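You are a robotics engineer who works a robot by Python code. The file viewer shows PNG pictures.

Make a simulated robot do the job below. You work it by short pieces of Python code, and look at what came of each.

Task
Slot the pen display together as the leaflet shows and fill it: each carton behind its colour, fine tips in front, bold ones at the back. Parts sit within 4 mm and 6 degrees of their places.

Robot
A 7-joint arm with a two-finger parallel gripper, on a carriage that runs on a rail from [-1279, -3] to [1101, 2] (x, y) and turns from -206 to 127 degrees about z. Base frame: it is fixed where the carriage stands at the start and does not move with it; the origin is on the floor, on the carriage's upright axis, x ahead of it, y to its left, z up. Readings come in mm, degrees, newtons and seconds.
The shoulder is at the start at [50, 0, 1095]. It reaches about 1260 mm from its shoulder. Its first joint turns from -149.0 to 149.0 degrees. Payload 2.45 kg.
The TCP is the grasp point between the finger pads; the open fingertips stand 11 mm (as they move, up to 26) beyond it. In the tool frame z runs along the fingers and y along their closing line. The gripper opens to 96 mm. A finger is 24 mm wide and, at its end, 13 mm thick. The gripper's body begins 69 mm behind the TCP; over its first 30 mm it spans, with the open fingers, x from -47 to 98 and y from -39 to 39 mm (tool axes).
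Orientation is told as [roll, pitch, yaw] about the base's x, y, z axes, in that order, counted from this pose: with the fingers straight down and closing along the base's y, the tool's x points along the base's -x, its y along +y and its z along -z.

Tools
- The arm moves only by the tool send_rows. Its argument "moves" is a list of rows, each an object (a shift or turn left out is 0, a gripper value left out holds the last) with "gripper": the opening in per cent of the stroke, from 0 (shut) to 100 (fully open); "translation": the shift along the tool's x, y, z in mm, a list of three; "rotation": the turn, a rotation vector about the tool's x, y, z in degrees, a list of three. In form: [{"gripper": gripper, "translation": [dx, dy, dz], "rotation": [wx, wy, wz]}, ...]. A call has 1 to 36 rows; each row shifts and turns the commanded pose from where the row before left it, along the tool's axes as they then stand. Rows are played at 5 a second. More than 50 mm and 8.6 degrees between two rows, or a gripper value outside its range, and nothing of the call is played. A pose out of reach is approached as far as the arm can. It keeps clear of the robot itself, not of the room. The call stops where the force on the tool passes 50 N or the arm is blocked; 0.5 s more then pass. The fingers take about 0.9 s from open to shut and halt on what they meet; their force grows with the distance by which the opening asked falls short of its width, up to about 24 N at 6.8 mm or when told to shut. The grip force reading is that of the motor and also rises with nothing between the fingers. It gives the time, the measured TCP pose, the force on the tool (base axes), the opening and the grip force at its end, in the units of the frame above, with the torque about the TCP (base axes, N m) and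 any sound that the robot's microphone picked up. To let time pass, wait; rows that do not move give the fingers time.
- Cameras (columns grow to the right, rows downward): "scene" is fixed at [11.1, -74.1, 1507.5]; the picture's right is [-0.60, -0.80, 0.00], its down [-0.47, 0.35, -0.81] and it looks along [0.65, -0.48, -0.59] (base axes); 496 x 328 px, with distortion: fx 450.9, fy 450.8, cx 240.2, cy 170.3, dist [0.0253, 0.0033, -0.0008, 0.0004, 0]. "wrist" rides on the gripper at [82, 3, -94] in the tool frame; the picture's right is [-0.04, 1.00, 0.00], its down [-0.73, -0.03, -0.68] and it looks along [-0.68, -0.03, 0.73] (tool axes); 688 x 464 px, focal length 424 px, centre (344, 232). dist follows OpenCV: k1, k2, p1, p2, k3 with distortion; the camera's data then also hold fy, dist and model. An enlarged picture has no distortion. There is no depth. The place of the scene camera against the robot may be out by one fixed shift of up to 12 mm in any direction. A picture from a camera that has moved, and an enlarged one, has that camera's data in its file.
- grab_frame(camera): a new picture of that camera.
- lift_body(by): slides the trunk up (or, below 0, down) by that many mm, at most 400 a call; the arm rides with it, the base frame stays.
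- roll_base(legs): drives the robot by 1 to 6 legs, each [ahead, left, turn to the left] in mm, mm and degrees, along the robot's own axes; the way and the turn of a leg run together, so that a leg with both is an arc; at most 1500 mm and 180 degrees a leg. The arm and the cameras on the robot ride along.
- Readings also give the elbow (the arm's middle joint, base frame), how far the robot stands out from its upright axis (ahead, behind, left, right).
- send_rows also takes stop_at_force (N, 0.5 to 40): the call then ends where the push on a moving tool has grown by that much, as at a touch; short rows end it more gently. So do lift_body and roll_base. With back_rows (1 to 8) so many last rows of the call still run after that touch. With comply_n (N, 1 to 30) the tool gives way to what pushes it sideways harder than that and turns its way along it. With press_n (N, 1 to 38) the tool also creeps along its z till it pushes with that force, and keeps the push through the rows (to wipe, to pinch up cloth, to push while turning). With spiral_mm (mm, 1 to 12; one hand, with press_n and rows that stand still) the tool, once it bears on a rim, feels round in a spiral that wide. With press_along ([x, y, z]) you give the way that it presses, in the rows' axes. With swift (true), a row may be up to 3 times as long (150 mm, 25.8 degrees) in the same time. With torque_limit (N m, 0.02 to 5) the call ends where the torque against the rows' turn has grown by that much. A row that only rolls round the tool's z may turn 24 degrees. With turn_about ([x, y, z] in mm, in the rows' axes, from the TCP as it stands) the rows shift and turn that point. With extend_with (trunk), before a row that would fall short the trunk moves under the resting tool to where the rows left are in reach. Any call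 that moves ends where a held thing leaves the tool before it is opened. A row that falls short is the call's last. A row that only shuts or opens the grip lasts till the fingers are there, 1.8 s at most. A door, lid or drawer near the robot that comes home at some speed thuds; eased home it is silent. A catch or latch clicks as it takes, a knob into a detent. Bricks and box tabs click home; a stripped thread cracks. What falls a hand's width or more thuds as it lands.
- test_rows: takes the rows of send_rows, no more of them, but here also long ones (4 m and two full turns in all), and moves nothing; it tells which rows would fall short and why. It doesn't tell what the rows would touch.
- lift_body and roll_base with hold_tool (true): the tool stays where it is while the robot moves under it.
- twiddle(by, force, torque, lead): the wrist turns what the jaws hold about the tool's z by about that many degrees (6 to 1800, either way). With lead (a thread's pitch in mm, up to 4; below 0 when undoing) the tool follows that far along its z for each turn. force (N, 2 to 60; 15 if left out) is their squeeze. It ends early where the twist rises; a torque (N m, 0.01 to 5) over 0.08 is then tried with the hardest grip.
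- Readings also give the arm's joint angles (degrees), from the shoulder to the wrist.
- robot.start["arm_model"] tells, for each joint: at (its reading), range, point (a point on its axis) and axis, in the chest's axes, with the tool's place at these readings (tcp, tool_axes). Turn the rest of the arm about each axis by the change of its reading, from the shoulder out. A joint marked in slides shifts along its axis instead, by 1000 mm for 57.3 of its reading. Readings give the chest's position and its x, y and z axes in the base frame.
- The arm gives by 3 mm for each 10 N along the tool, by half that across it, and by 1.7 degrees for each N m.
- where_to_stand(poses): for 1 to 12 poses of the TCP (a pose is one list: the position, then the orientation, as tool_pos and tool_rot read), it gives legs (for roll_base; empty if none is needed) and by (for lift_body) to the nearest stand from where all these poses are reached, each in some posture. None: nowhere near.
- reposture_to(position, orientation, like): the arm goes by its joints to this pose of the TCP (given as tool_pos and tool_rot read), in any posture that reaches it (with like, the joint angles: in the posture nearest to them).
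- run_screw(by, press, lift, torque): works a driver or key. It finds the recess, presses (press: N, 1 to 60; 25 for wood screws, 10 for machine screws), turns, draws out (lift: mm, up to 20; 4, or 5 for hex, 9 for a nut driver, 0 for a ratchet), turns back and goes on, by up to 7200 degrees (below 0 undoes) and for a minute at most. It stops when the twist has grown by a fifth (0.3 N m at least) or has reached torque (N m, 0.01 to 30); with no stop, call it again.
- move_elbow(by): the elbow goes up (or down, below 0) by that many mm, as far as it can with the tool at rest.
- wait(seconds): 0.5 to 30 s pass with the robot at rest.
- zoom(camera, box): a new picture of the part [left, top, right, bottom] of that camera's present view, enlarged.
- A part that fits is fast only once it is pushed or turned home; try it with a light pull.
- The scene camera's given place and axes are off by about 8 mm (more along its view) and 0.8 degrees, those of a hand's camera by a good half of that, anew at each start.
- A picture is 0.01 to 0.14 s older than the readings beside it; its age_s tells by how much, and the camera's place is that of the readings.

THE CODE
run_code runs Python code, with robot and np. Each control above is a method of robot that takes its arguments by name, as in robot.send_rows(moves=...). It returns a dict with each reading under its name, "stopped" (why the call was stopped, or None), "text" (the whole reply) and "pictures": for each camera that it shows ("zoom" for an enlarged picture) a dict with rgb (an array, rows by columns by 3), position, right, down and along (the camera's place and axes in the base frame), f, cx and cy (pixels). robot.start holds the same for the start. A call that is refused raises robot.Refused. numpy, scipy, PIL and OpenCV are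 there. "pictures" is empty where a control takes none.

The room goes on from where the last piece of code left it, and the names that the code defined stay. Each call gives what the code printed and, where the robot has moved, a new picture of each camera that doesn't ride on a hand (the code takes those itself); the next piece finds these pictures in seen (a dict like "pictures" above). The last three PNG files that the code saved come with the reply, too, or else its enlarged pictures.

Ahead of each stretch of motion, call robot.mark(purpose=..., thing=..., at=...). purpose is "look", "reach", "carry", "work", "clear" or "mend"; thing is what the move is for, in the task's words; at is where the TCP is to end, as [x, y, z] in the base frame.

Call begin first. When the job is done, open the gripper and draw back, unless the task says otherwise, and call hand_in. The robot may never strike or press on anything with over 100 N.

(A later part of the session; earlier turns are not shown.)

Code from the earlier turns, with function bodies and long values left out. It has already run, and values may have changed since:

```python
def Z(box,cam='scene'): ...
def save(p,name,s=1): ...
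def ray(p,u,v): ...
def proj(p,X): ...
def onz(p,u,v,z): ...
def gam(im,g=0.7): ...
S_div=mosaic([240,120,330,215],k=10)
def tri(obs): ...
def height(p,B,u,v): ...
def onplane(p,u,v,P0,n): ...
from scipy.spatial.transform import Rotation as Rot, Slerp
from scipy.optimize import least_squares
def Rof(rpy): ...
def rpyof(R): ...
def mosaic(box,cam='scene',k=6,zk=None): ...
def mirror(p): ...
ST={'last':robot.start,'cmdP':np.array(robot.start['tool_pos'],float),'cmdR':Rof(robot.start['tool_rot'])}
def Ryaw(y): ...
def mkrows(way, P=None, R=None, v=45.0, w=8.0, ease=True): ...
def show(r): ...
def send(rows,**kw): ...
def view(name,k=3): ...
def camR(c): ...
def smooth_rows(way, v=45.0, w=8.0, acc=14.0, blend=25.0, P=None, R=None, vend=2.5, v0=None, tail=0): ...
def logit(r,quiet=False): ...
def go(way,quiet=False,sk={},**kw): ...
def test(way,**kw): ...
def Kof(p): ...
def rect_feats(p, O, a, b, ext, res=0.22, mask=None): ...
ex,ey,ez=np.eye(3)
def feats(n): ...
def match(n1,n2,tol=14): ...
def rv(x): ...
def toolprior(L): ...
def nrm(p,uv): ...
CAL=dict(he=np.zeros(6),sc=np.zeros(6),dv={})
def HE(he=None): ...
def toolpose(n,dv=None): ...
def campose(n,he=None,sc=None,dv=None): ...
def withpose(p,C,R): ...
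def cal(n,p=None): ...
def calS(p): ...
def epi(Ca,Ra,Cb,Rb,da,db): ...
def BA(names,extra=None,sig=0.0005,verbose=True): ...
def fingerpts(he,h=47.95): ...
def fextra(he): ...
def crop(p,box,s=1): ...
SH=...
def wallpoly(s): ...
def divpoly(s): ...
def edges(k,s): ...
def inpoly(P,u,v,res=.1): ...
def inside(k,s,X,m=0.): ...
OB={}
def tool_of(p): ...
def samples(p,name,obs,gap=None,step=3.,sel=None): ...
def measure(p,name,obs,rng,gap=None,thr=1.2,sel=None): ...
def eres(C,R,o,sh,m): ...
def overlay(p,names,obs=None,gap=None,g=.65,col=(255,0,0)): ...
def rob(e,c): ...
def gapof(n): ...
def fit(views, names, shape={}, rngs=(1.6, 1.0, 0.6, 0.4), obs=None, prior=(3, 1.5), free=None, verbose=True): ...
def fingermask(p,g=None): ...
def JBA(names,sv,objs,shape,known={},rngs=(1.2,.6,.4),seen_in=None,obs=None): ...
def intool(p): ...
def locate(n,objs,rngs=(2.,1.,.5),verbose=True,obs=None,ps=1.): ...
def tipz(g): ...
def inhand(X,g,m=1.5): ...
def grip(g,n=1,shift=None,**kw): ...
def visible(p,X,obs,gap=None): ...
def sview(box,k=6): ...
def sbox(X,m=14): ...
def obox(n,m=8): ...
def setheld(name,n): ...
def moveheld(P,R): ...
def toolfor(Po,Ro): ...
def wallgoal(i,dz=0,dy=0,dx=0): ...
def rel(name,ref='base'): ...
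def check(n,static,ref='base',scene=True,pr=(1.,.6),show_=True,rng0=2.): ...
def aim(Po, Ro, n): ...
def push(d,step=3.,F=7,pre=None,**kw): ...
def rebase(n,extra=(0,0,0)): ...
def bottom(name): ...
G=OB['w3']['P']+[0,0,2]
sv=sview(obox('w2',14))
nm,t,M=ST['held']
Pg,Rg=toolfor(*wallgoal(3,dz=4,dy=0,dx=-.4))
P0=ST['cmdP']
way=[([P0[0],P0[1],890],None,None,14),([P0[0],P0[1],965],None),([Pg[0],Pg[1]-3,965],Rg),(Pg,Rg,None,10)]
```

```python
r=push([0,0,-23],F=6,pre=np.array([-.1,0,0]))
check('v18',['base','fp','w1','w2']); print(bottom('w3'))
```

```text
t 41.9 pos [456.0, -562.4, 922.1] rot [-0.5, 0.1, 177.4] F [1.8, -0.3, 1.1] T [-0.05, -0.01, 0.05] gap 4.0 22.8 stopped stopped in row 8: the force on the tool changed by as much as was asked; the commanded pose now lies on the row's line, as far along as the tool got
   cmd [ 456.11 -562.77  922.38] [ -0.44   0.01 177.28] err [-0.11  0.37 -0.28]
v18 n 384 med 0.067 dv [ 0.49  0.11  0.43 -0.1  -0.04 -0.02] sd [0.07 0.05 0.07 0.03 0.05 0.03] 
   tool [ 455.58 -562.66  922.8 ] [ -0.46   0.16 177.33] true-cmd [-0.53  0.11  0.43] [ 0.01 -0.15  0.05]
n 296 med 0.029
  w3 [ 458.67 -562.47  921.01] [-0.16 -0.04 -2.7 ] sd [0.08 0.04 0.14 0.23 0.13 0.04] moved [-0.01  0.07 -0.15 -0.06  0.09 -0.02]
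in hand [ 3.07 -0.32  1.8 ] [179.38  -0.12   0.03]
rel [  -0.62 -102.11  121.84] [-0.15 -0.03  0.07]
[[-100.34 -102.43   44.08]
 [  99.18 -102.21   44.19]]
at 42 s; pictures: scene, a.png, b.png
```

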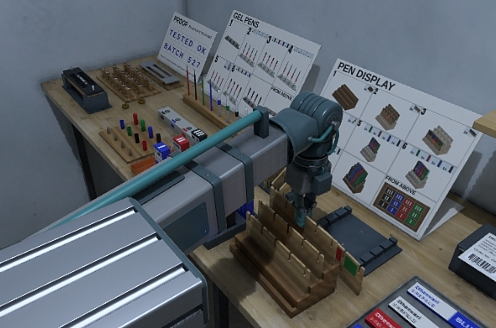

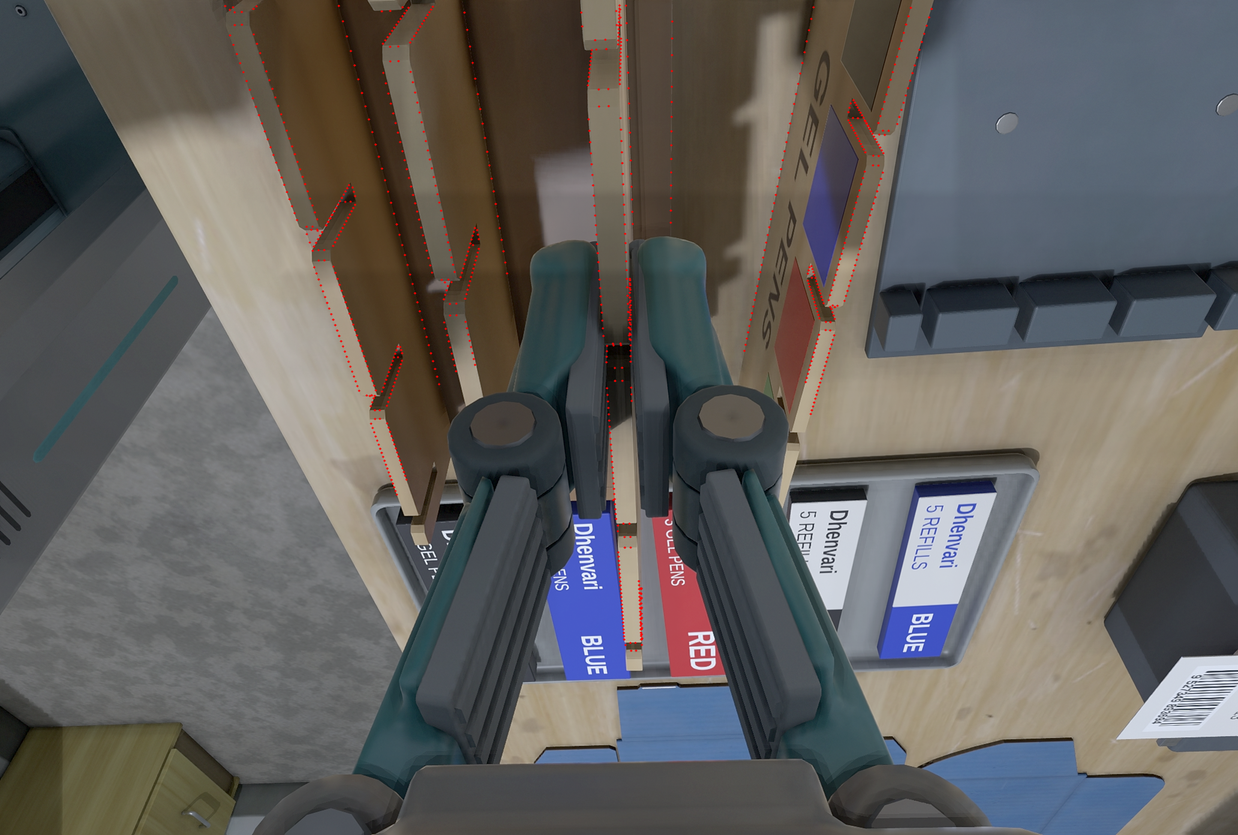

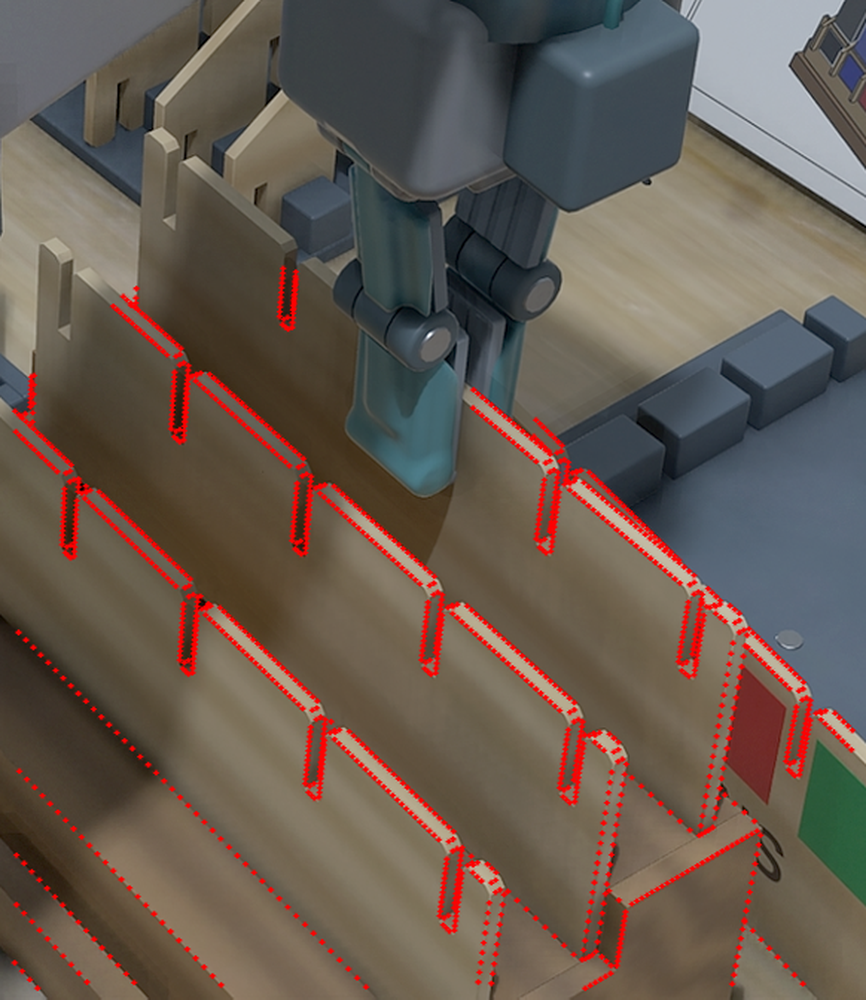

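```python
robot.mark(purpose='clear',thing='third cross wall',at=[456,-563,965])
r=grip(23)
G=OB['fp']['P']+[0,0,6]
robot.mark(purpose='reach',thing='front panel with the colour patches',at=[float(x) for x in G])
P0=ST['cmdP']
way=[([P0[0],P0[1],968],None,23,22),([G[0],G[1],965],Ryaw(-187.69),23,25),([G[0],G[1],895],None,None,25),(G,None,None,10)]
test(way,blend=14); r=go(way,blend=14,tail=1)
view('v19'); locate('v19',['base','w3','fp'],rngs=(2.5,1.2,.5))
sv=sview(obox('w3',14)); fit([(sv,None),(cal('v19'),gapof('v19'))],['w3'],prior=(.5,.7)); print(rel('w3'))
P,R=toolpose('v19'); print(R.T@(OB['fp']['P']-P))
save(overlay(cal('v19'),['w3','fp','base'],gap=gapof('v19')),'a.png',0.5)
```

```text
t 42.6 pos [454.5, -561.8, 922.4] rot [-0.5, 0.1, 177.4] F [0.1, -0.5, -0.1] T [0.01, 0.01, 0.02] gap 22.1 0.1 stopped None
    mean force: [0.58, -0.12, 0.14]
   cmd [ 456.11 -562.77  922.38] [ -0.44   0.01 177.28] err [-1.61  0.97  0.02]
12 every row is in reach
t 45.5 pos [414.1, -611.4, 863.9] rot [0.2, -0.1, 172.4] F [0.6, 1.1, 0.8] T [0.01, 0.03, 0.0] gap 22.1 0.2 stopped None
   cmd [ 416.93 -612.54  863.  ] [  0.     0.   172.31] err [-2.83  1.14  0.9 ]
v19 n 171 med 0.035 dv [ 0.88  0.65 -0.12  0.01 -0.02  0.01] sd [0.09 0.04 0.1  0.07 0.05 0.03] 
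   tool [ 414.98 -610.86  863.56] [  0.12  -0.08 172.41] true-cmd [-1.95  1.68  0.56] [-0.1  0.1  0.1]
n 156 med 0.03
  w3 [ 458.72 -562.54  921.08] [-0.1  -0.04 -2.6 ] sd [0.11 0.16 0.21 0.39 0.21 0.15] moved [ 0.05 -0.07  0.07  0.05 -0.01  0.1 ]
(array([  -0.57, -102.18,  121.91]), array([-0.1 , -0.04,  0.16]))
[2.16 1.39 6.56]
at 46 s; pictures: scene, a.png
```

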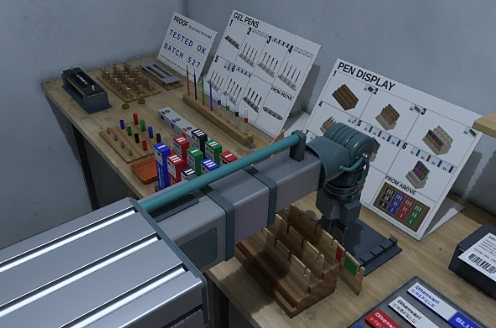

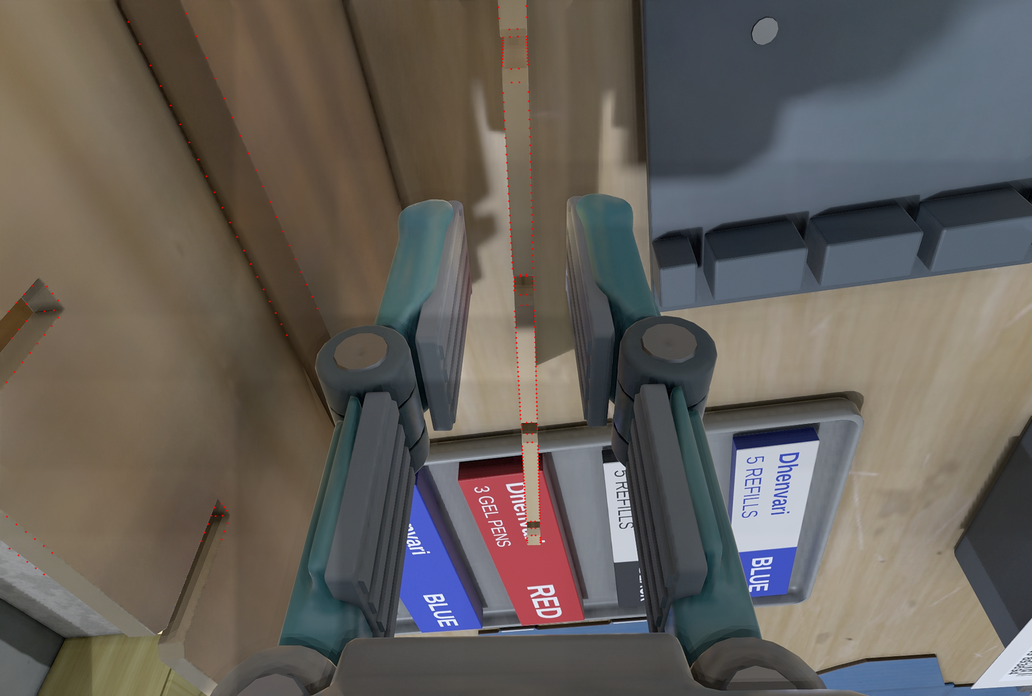

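```python
r=grip(0,shift=R@np.array([0,1.3,0]))
view('v20'); locate('v20',['base','w3'],rngs=(2.,1.,.5))
fit([(cal('v20'),gapof('v20')),(sview(obox('fp')),None)],['fp'],prior=(1,.6)); setheld('fp','v20')
save(overlay(cal('v20'),['w3','fp','base'],gap=gapof('v20')),'a.png',0.5)
```

```text
t 46.4 pos [414.6, -611.8, 862.5] rot [0.2, -0.1, 172.4] F [-0.3, 0.3, -0.2] T [0.01, -0.01, -0.02] gap 3.9 22.1 stopped None
   cmd [ 416.75 -613.83  863.  ] [  0.     0.   172.31] err [-2.15  2.03 -0.5 ]
v20 n 51 med 0.034 dv [ 0.39  0.3   0.65  0.    0.01 -0.01] sd [0.27 0.16 0.23 0.08 0.08 0.07] 
   tool [ 414.56 -612.56  863.14] [  0.14  -0.19 172.38] true-cmd [-2.19  1.27  0.14] [-0.11  0.2   0.07]
n 252 med 0.048
  fp [ 416.8  -612.97  857.52] [ 0.44 -0.17 -7.75] sd [0.13 0.05 0.24 0.18 0.17 0.06] moved [-0.13 -0.43  0.52  0.4  -0.2  -0.06]
in hand [2.29 0.1  5.61] [-179.42    0.36    0.12]
at 46 s; pictures: scene, a.png
```

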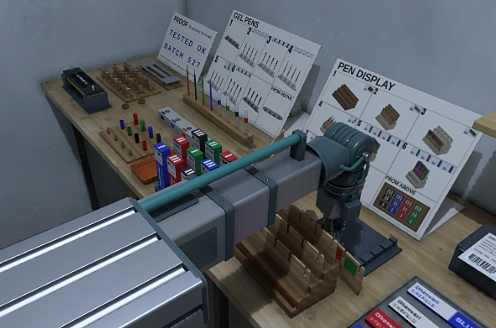

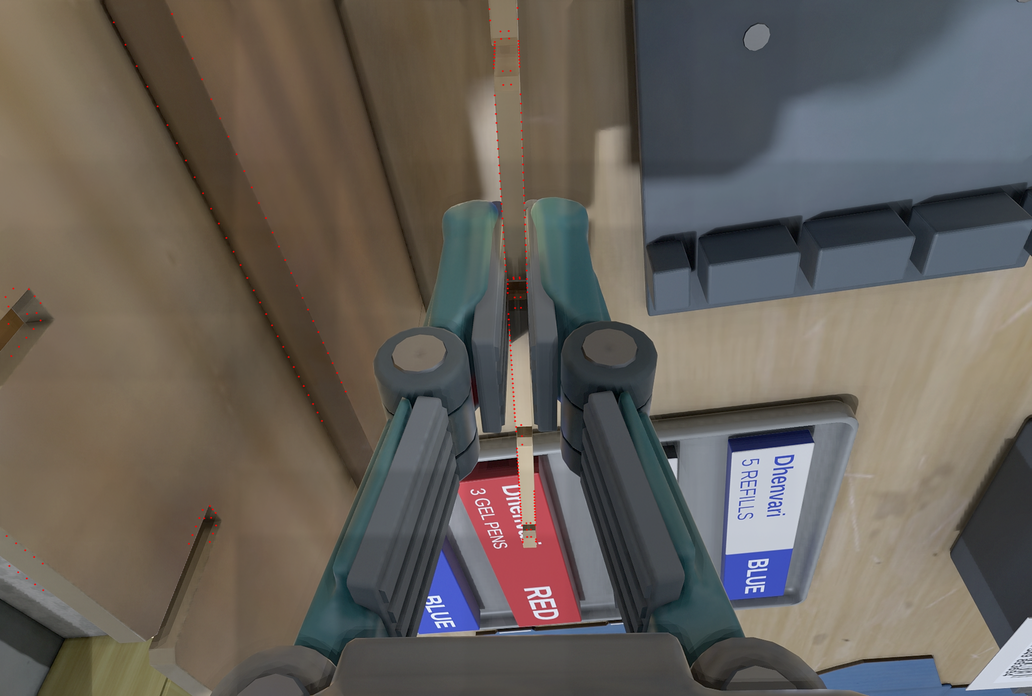

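```python
nm,t,M=ST['held']; ST['held']=(nm,np.array([t[0],0,t[2]]),Rot.from_euler('xyz',[180.3,0.2,0.1],degrees=True).as_matrix())
Pg,Rg=toolfor(*wallgoal(0,dz=4,dy=2.5,dx=-.4))
print(Pg,rpyof(Rg))
robot.mark(purpose='carry',thing='front panel with the colour patches',at=[float(x) for x in toolfor(*wallgoal(0,dz=-16))[0]])
P0=ST['cmdP']
way=[([P0[0],P0[1],885],None,None,14),([P0[0],P0[1],1024],None),([Pg[0],Pg[1]+3,1020],Rg),([Pg[0],Pg[1]+1.5,Pg[2]+22],Rg,None,35),(Pg,Rg,None,10)]
test(way,blend=20)
r=go(way,blend=20,tail=1)
check('v21',['base','w1','w2','w3'],rng0=2.5); print(bottom('fp'))
print('groove',SH['base']['g0'])
```

```text
[ 461.15 -468.82  886.48] [  0.31  -0.2  177.33]
16 every row is in reach
t 50.1 pos [461.7, -467.4, 887.7] rot [0.2, 0.0, 177.2] F [-0.5, -0.5, -1.0] T [0.03, -0.01, 0.01] gap 3.9 22.1 stopped None
   cmd [ 461.15 -468.82  886.48] [  0.31  -0.2  177.33] err [0.55 1.42 1.22]
v21 n 312 med 0.036 dv [ 0.31 -0.33 -0.55 -0.04 -0.03 -0.08] sd [0.08 0.05 0.08 0.04 0.06 0.04] 
   tool [ 461.62 -468.27  887.39] [  0.23   0.01 177.08] true-cmd [0.48 0.55 0.9 ] [ 0.06 -0.21 -0.25]
n 360 med 0.038
  fp [ 462.87 -468.43  881.32] [ 0.19 -0.21 -2.98] sd [0.07 0.04 0.11 0.07 0.09 0.04] moved [-1.04 -0.01 -0.46  0.12 -0.    0.04]
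in hand [1.26 0.06 6.07] [-179.58    0.2     0.06]
rel [-0.96 -7.97 82.16] [ 0.2  -0.2  -0.21]
[[-100.45   -7.34    4.1 ]
 [  99.07   -8.07    4.81]]
groove -10.97841241982575
at 50 s; pictures: scene, a.png, b.png
```

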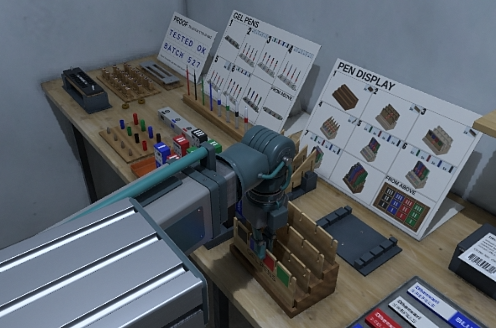

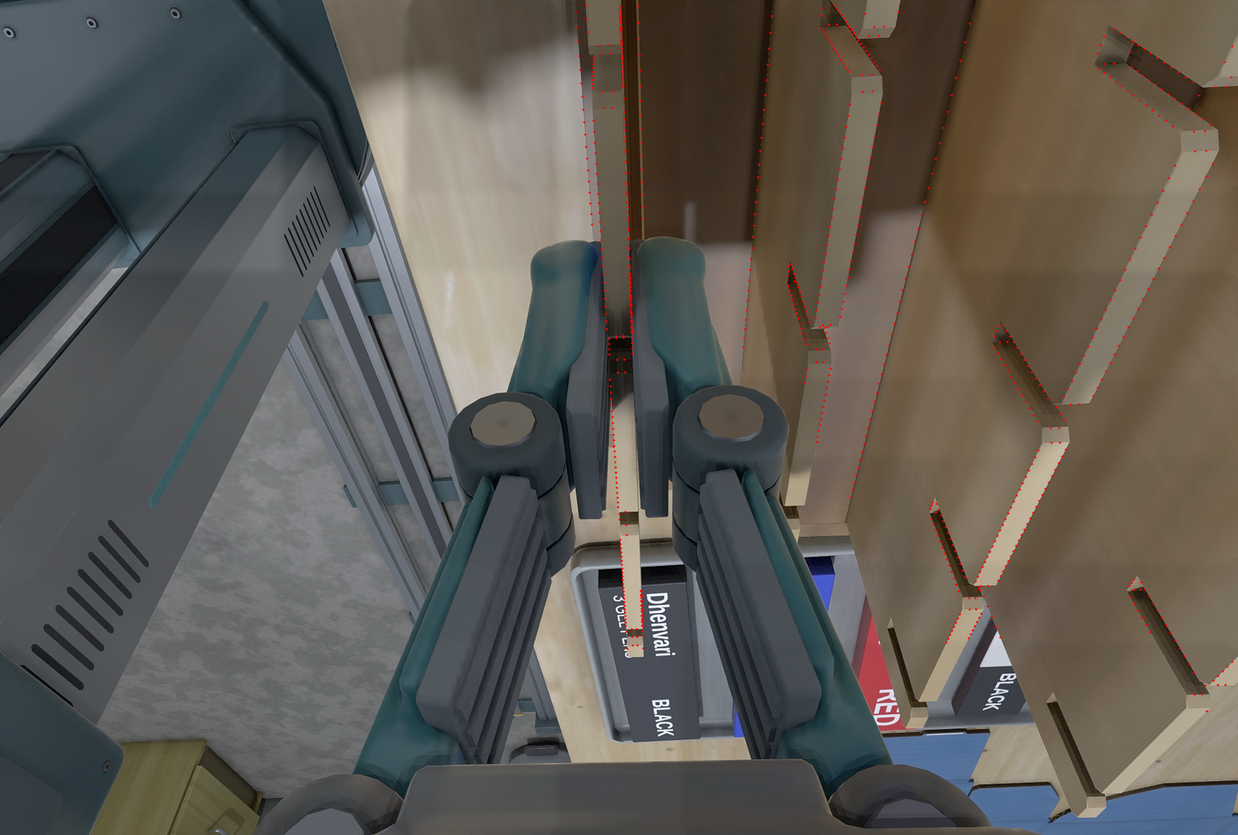

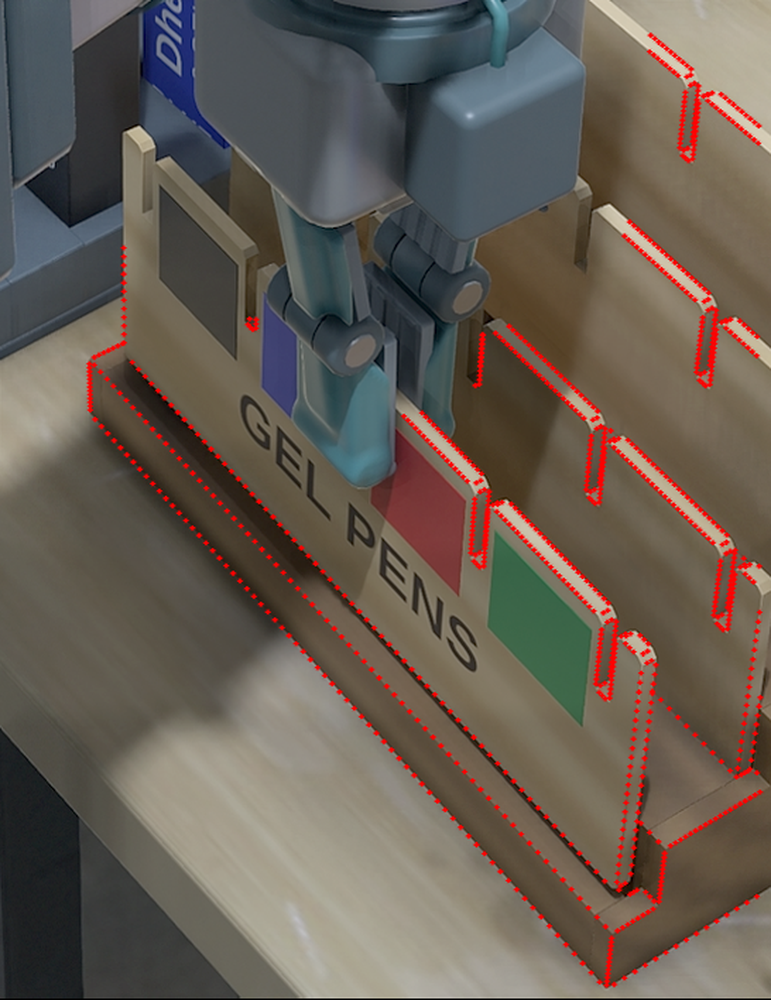

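```python
Pc,Rc=aim(*wallgoal(0,dz=2.2,dy=-.15,dx=-.4),'v21')
r=go([(Pc,Rc)],v=2.5)
check('v22',['base','w1','w2','w3'],rng0=1.5,show_=False); print(bottom('fp'))
save(overlay(ST['sv'],['base','fp']),'b.png',.8)
```

```text
t 51.2 pos [461.3, -471.1, 884.9] rot [0.5, -0.3, 177.4] F [1.2, 0.7, -0.9] T [0.14, 0.03, -0.07] gap 3.9 21.5 stopped None
   cmd [ 461.58 -471.99  884.24] [  0.5   -0.4  177.54] err [-0.28  0.89  0.66]
v22 n 304 med 0.045 dv [ 1.52 -0.56 -0.07  0.01 -0.04 -0.05] sd [0.08 0.05 0.08 0.04 0.06 0.04] 
   tool [ 462.21 -471.69  884.83] [  0.47  -0.29 177.44] true-cmd [0.63 0.3  0.59] [ 0.02 -0.11 -0.1 ]
n 308 med 0.031
  fp [ 463.32 -471.88  878.63] [ 0.21  0.11 -2.78] sd [0.07 0.04 0.11 0.09 0.1  0.04] moved [-0.11 -0.02 -0.12  0.27  0.01 -0.15]
in hand [1.14 0.09 6.19] [-179.31    0.18    0.21]
rel [ -0.35 -11.4   79.47] [ 0.22  0.12 -0.01]
[[-100.28  -11.09    1.98]
 [  99.25  -11.12    1.56]]
at 51 s; pictures: scene, b.png
```

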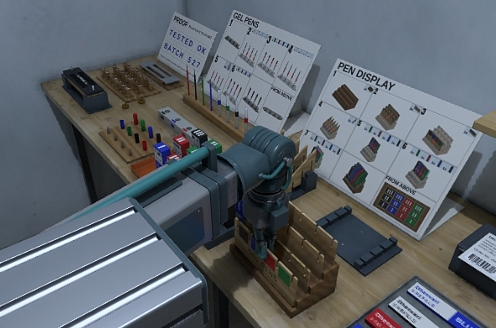

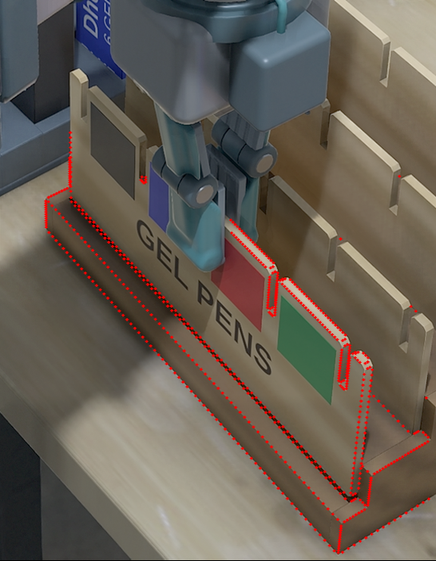

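```python
r=push([0,0,-21],F=7,pre=np.array([-.1,0,0]))
check('v23',['base','w1','w2','w3']); print(bottom('fp'))
a=calS(S_div)
P=onz(a,398,803,785.2); print(P)
for n,q in [('front top',(401,700)),('s1 top',(426,730)),('s1 top b',(439,724)),('s1 bot',(421,790)),('s1b bot',(436,783)),('s2 top',(522,622)),('s2 top b',(536,616)),('s2 bot a',(514,724)),('s2 bot b',(533,679)),('s3 top',(617,515)),('s3 top b',(631,509)),('s3 bot a',(605,643)),('s4 top',(713,407)),('s4 top b',(727,402)),('apex',(761,295)),('back low',(738,520))]:
    print(n,onplane(a,*q,P,ex)-P)
```

```text
t 52.5 pos [461.8, -471.5, 878.6] rot [0.6, -0.3, 177.7] F [0.4, 0.1, -1.0] T [0.01, -0.02, 0.01] gap 3.9 21.9 stopped stopped in row 4: the force on the tool changed by as much as was asked; the commanded pose now lies on the row's line, as far along as the tool got
   cmd [ 461.48 -471.99  879.28] [  0.5   -0.4  177.54] err [ 0.32  0.49 -0.68]
v23 n 265 med 0.046 dv [ 2.07  0.08  0.33 -0.03 -0.06 -0.17] sd [0.09 0.05 0.08 0.04 0.06 0.04] 
   tool [ 463.12 -471.61  879.62] [  0.67  -0.26 177.38] true-cmd [1.64 0.38 0.33] [-0.18 -0.13 -0.16]
n 179 med 0.105
  fp [ 463.93 -471.8   872.3 ] [-0.03  0.1  -2.81] sd [0.18 0.05 0.25 0.34 0.26 0.06] moved [-0.3   0.02 -1.12 -0.05  0.02  0.02]
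in hand [0.85 0.07 7.32] [-179.36    0.16    0.2 ]
rel [  0.25 -11.29  73.14] [-0.02  0.1  -0.05]
[[-99.64 -11.25  -4.39]
 [ 99.88 -11.41  -4.74]]
[ 630.05 -664.1   785.2 ]
front top [ 0.    1.38 33.7 ]
s1 top [ 0.   -7.83 19.74]
s1 top b [  0.   -12.15  19.57]
s1 bot [ 0.   -7.61  0.44]
s1b bot [  0.   -12.64   0.22]
s2 top [  0.   -38.13  39.7 ]
s2 top b [  0.   -42.86  39.41]
s2 bot a [  0.   -38.45   6.84]
s2 bot b [  0.   -43.81  18.87]
s3 top [  0.   -68.26  59.61]
s3 top b [  0.   -73.07  59.36]
s3 bot a [  0.   -68.6   18.84]
s4 top [  0.   -98.87  79.78]
s4 top b [   0.   -103.81   79.25]
apex [   0.   -111.65  108.4 ]
back low [   0.   -113.19   38.25]
at 52 s; pictures: scene, a.png, b.png
```

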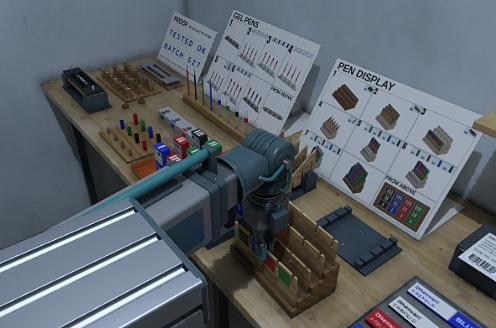

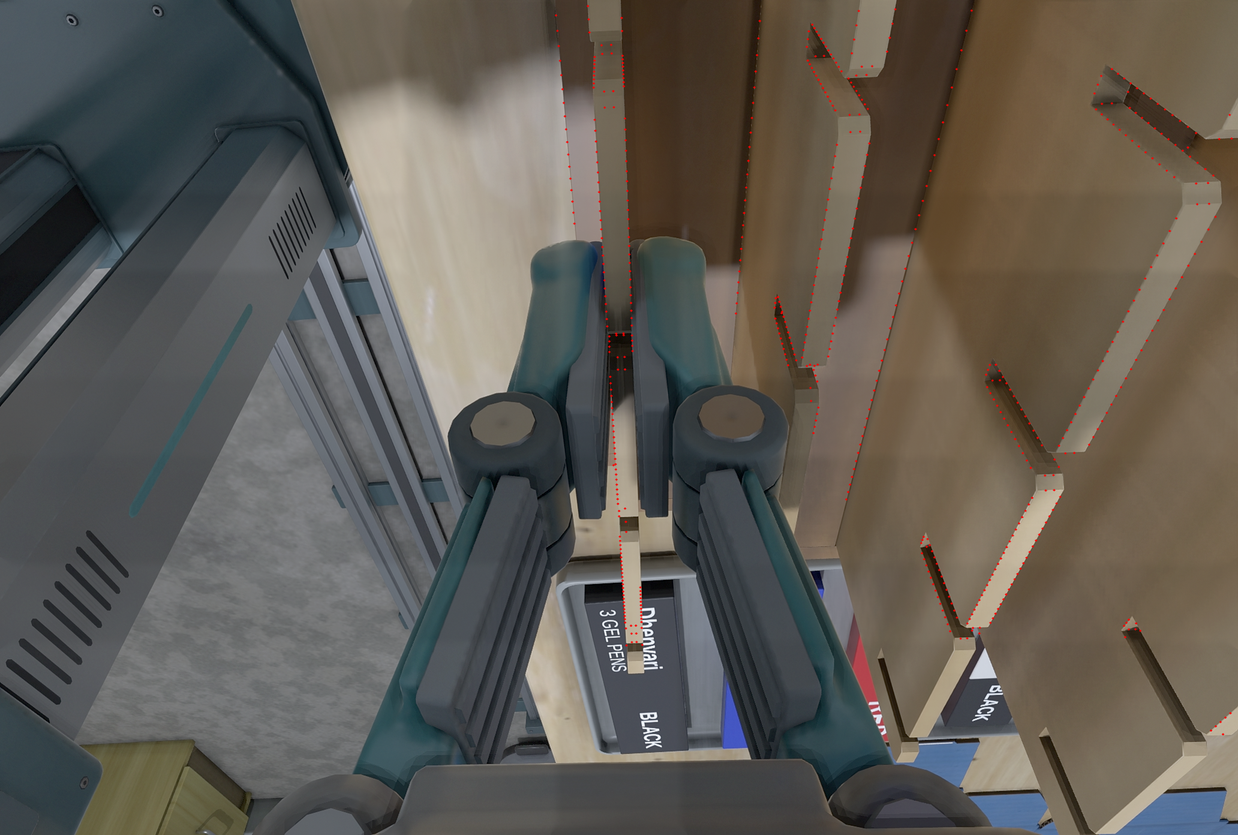

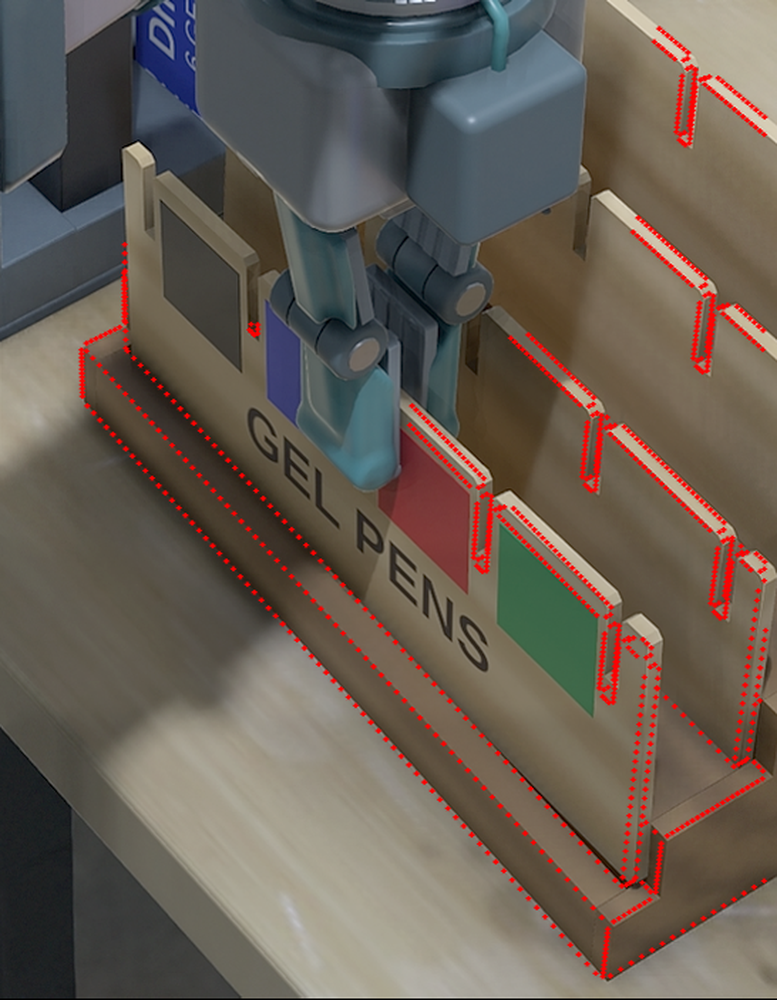

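```python
def fitgroup(views,names,rngs=(2.5,1.5,.8,.5),planar=True,move=None):
    # one rigid shift on the bench for all names
    st={n:(OB[n]['P'].copy(),OB[n]['R'].copy()) for n in set(names)|set(move or [])}; c=OB['base']['P']+OB['base']['R']@[0,-55,0]; x=np.zeros(3)
    def setx(x):
        R=rv([0,0,x[2]])
        for n in st: OB[n]['P']=c+R@(st[n][0]-c)+[x[0],x[1],0]; OB[n]['R']=R@st[n][1]
    for rng in rngs:
        ms=[(p,n,measure(p,n,OB,rng,g)) for p,g in views for n in names]; ms=[m for m in ms if len(m[2][0])]
        def res(x,raw=False):
            setx(x); e=np.concatenate([eres(p['position'],camR(p),OB[n],SH[OB[n]['k']],m) for p,n,m in ms])
            return e if raw else np.r_[rob(e,rng/4)/.4,x/[3,3,2]]
        s=least_squares(res,x);x=s.x;e=res(x,True)
    print('group moved',x,'n',len(e),'med',np.median(abs(e)).round(3),'base',OB['base']['P'],Rot.from_matrix(OB['base']['R']).as_euler('xyz',degrees=True)); return x
sv=sview([222,185,350,325])
fitgroup([(sv,None)],['base','w1','w2','w3'])
CAL['dv']['v23']=np.zeros(6); locate('v23',['base','w1','w2','w3'])
moveheld(*toolpose('v23'))
best=None; o0=dict(OB['fp'])
for pit in (1.5,3,4.5):
    c=o0['P']+[0,0,-10]; Rr=Rot.from_rotvec(OB['base']['R'][:,1]*pit,degrees=True).as_matrix()
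    OB['fp']['P']=c+Rr@(o0['P']-c); OB['fp']['R']=Rr@o0['R']
    fit([(cal('v23'),gapof('v23')),(sv,None)],['fp'],prior=(2,2),rngs=(2,1.2,.7,.4)); print(rel('fp'),bottom('fp'))
save(overlay(sv,['base','fp','w1','w2','w3']),'a.png',1.2)
z=sview([275,275,310,322],k=20); save(gam(z,.55),'b.png')
z=sview([226,215,261,262],k=20); save(gam(z,.55),'c.png')
```

```text
group moved [-0.83 -0.23  0.16] n 762 med 0.068 base [ 463.25 -460.75  799.16] [-0.01 -0.   -2.61]
v23 n 283 med 0.042 dv [ 1.23 -0.11  0.39 -0.03 -0.04 -0.08] sd [0.09 0.05 0.08 0.04 0.06 0.04] 
   tool [ 462.28 -471.8   879.67] [  0.67  -0.28 177.48] true-cmd [0.8  0.19 0.39] [-0.18 -0.11 -0.06]
n 274 med 0.03
  fp [ 464.3  -472.09  873.46] [ 0.21  3.05 -2.63] sd [0.09 0.04 0.15 0.19 0.14 0.04] moved [ 0.96 -0.08  1.11  0.31  1.42  0.08]
(array([  1.58, -11.29,  74.3 ]), array([ 0.22,  3.06, -0.02])) [[-102.19  -10.96    2.03]
 [  97.05  -11.04   -8.62]]
n 273 med 0.03
  fp [ 464.31 -472.09  873.46] [ 0.19  3.05 -2.63] sd [0.09 0.04 0.14 0.19 0.14 0.04] moved [ 0.7  -0.07  1.12  0.23 -0.08  0.08]
(array([  1.58, -11.29,  74.3 ]), array([ 0.2 ,  3.06, -0.02])) [[-102.18  -10.98    2.03]
 [  97.06  -11.06   -8.61]]
n 273 med 0.03
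  fp [ 464.31 -472.09  873.46] [ 0.19  3.06 -2.63] sd [0.09 0.04 0.14 0.19 0.14 0.04] moved [ 0.44 -0.06  1.14  0.16 -1.57  0.07]
(array([  1.58, -11.29,  74.3 ]), array([ 0.19,  3.07, -0.02])) [[-102.19  -10.99    2.04]
 [  97.05  -11.07   -8.63]]
at 52 s; pictures: a.png, b.png, c.png
```

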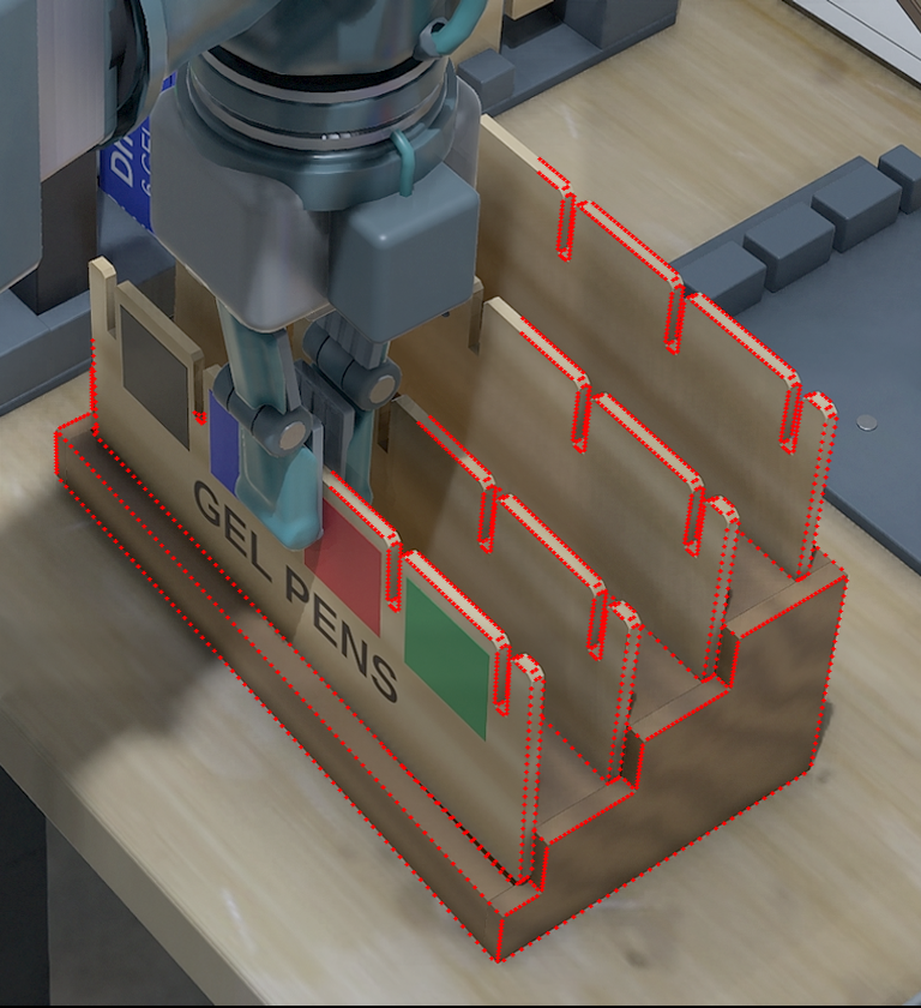

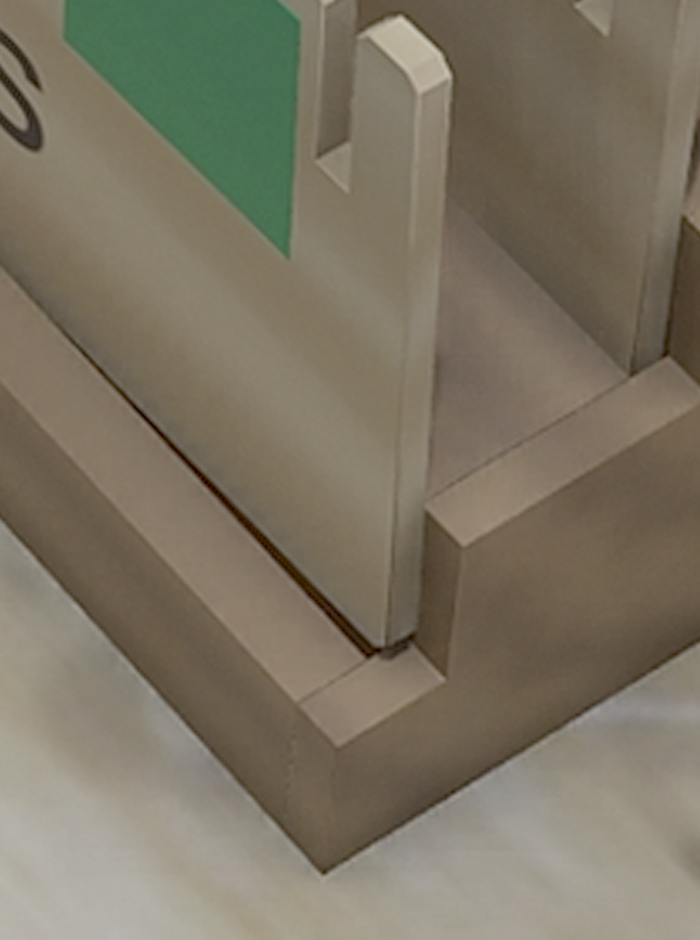

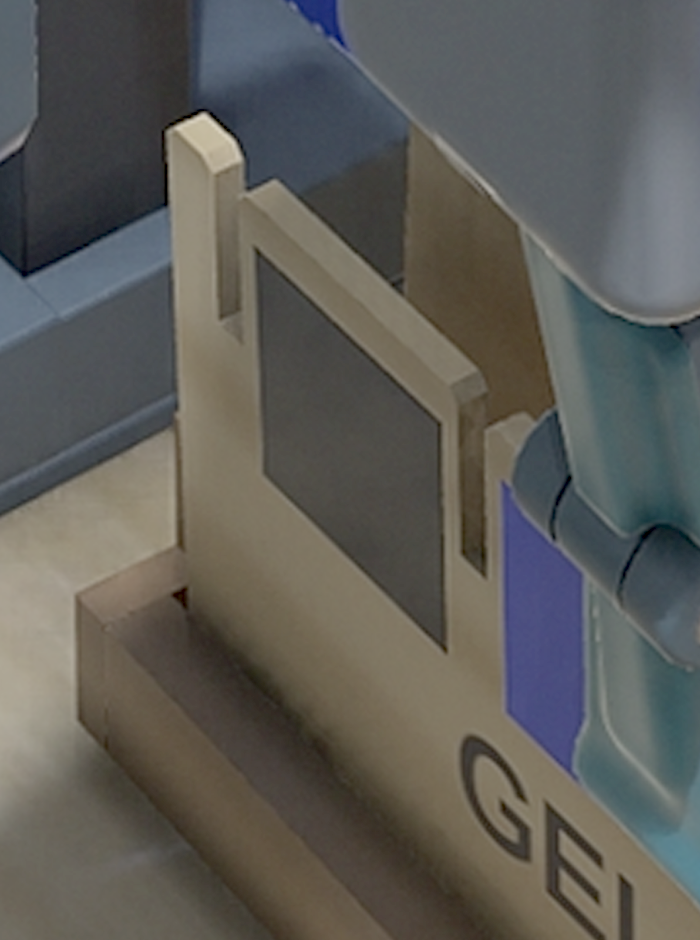

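```python
setheld('fp','v23')
def wallpose(i,xb,zb,pitch,dy=0):
    b=OB['base'];s=SH['base'];Rl=rv([0,pitch,0])
    return b['P']+b['R']@(np.array([xb,s['g0']-i*s['p']+dy,i*s['h']+zb])+Rl@[0,0,SH['wall']['H']]),b['R']@Rl
def aimy(Po,Ro,n): return aim(Po,Ro,n)
robot.mark(purpose='mend',thing='front panel with the colour patches',at=[float(x) for x in toolfor(*wallgoal(0,dz=-16))[0]])
A=aim(*wallpose(0,0.1,-.6,1.3,-.05),'v23'); B=aim(*wallpose(0,0.1,-3.5,0.3,-.05),'v23')
print(ST['cmdP'],A[0],rpyof(A[1]),B[0],rpyof(B[1]))
rows,P,R=smooth_rows([A,B],v=1.6,w=.6,blend=0,vend=1)
print(len(rows))
r=send(rows,stop_at_force=5)
if not r['stopped']: ST['cmdP'],ST['cmdR']=P,R
logit(r)
def check2(n,static):
    sv=sview([222,185,350,325]); fitgroup([(sv,None)],static,rngs=(1.5,.8,.5))
    check(n,static,pr=(1.5,1.5))
check2('v24',['base','w1','w2','w3']); print(bottom('fp'))
```

```text
in hand [2.07 0.12 6.2 ] [-179.14   -2.78    0.07]
[ 461.48 -471.99  879.28] [ 461.58 -471.71  882.  ] [  0.7    1.37 177.58] [ 460.12 -471.64  879.08] [  0.7    2.37 177.58]
6
t 54.1 pos [459.7, -471.0, 880.8] rot [0.8, 2.0, 177.6] F [0.5, 0.7, 0.0] T [-0.03, 0.01, 0.01] gap 3.9 22.1 stopped None
   cmd [ 460.12 -471.64  879.08] [  0.7    2.37 177.58] err [-0.42  0.64  1.72]
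group moved [0. 0. 0.] n 758 med 0.072 base [ 463.25 -460.74  799.16] [-0.01 -0.   -2.6 ]
v24 n 292 med 0.042 dv [-0.15 -0.19  0.22 -0.03 -0.04 -0.07] sd [0.08 0.05 0.08 0.04 0.06 0.04] 
   tool [ 459.38 -471.32  881.96] [  0.85   2.14 177.49] true-cmd [-0.74  0.33  2.88] [-0.13  0.23 -0.09]
n 273 med 0.028
  fp [ 461.63 -471.65  875.76] [ 0.21  0.79 -2.59] sd [0.08 0.04 0.15 0.16 0.15 0.04] moved [-0.04 -0.02 -0.08  0.2   0.14  0.03]
in hand [2.03 0.14 6.28] [-178.94   -2.93    0.04]
rel [ -1.11 -10.98  76.61] [0.22 0.79 0.01]
[[-101.94  -10.71    0.29]
 [  97.57  -10.65   -2.47]]
at 54 s; pictures: scene, a.png, b.png
```

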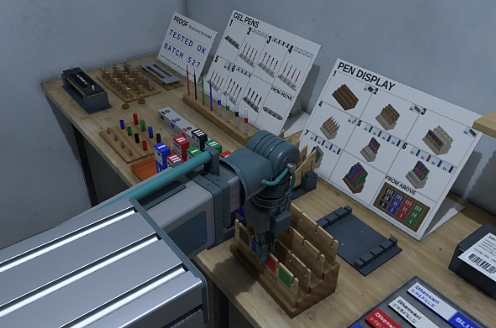

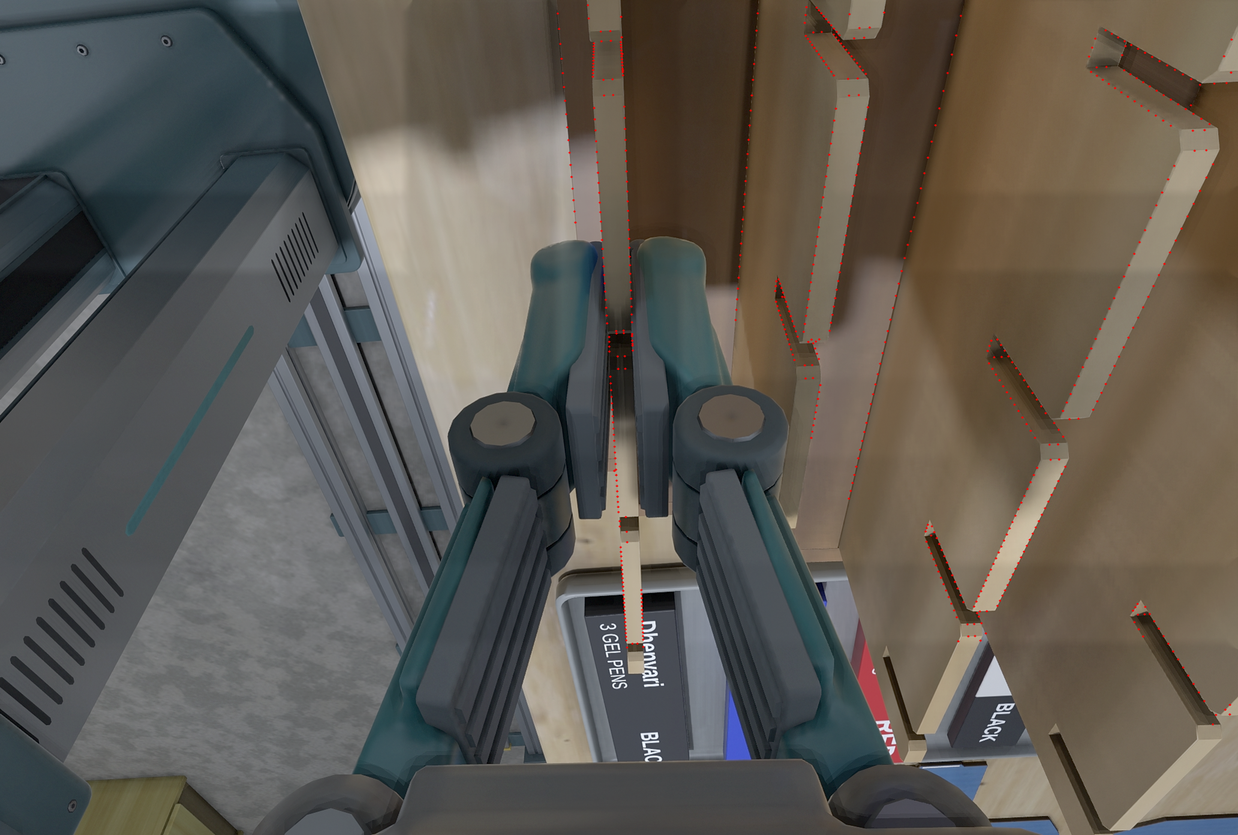

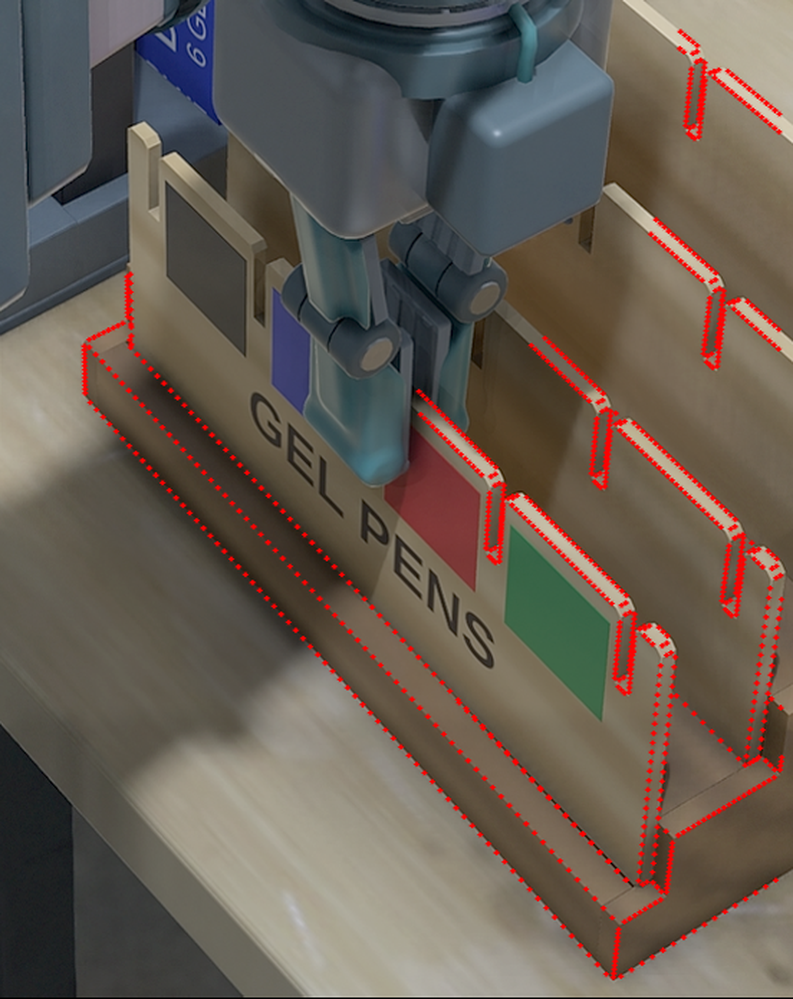

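```python
d=OB['base']['R']@np.array([2.1,-.25,0.3])
r=go([(ST['cmdP']+d,None)],v=1.5,tail=1)
check2('v25',['base','w1','w2','w3']); print(bottom('fp'))
```

```text
t 54.8 pos [461.3, -470.1, 881.5] rot [0.8, 2.2, 177.5] F [-0.4, -0.2, 0.4] T [0.03, 0.02, 0.02] gap 3.9 21.6 stopped None
   cmd [ 462.21 -471.99  879.38] [  0.7    2.37 177.58] err [-0.91  1.89  2.12]
group moved [0. 0. 0.] n 760 med 0.069 base [ 463.25 -460.74  799.16] [-0.01 -0.   -2.6 ]
v25 n 278 med 0.04 dv [ 0.09  0.1   0.17 -0.05 -0.05 -0.08] sd [0.08 0.05 0.08 0.04 0.06 0.04] 
   tool [ 461.19 -471.51  881.99] [  0.85   2.23 177.43] true-cmd [-1.01  0.48  2.6 ] [-0.14  0.14 -0.15]
n 270 med 0.032
  fp [ 463.43 -471.84  875.76] [ 0.23  0.66 -2.63] sd [0.08 0.04 0.15 0.15 0.14 0.04] moved [-0.03  0.01 -0.03  0.02 -0.03  0.02]
in hand [2.   0.13 6.31] [-178.92   -2.9     0.02]
rel [  0.69 -11.08  76.6 ] [ 0.24  0.66 -0.02]
[[-99.97 -10.72   0.06]
 [ 99.54 -10.8   -2.25]]
at 55 s; pictures: scene, a.png, b.png
```

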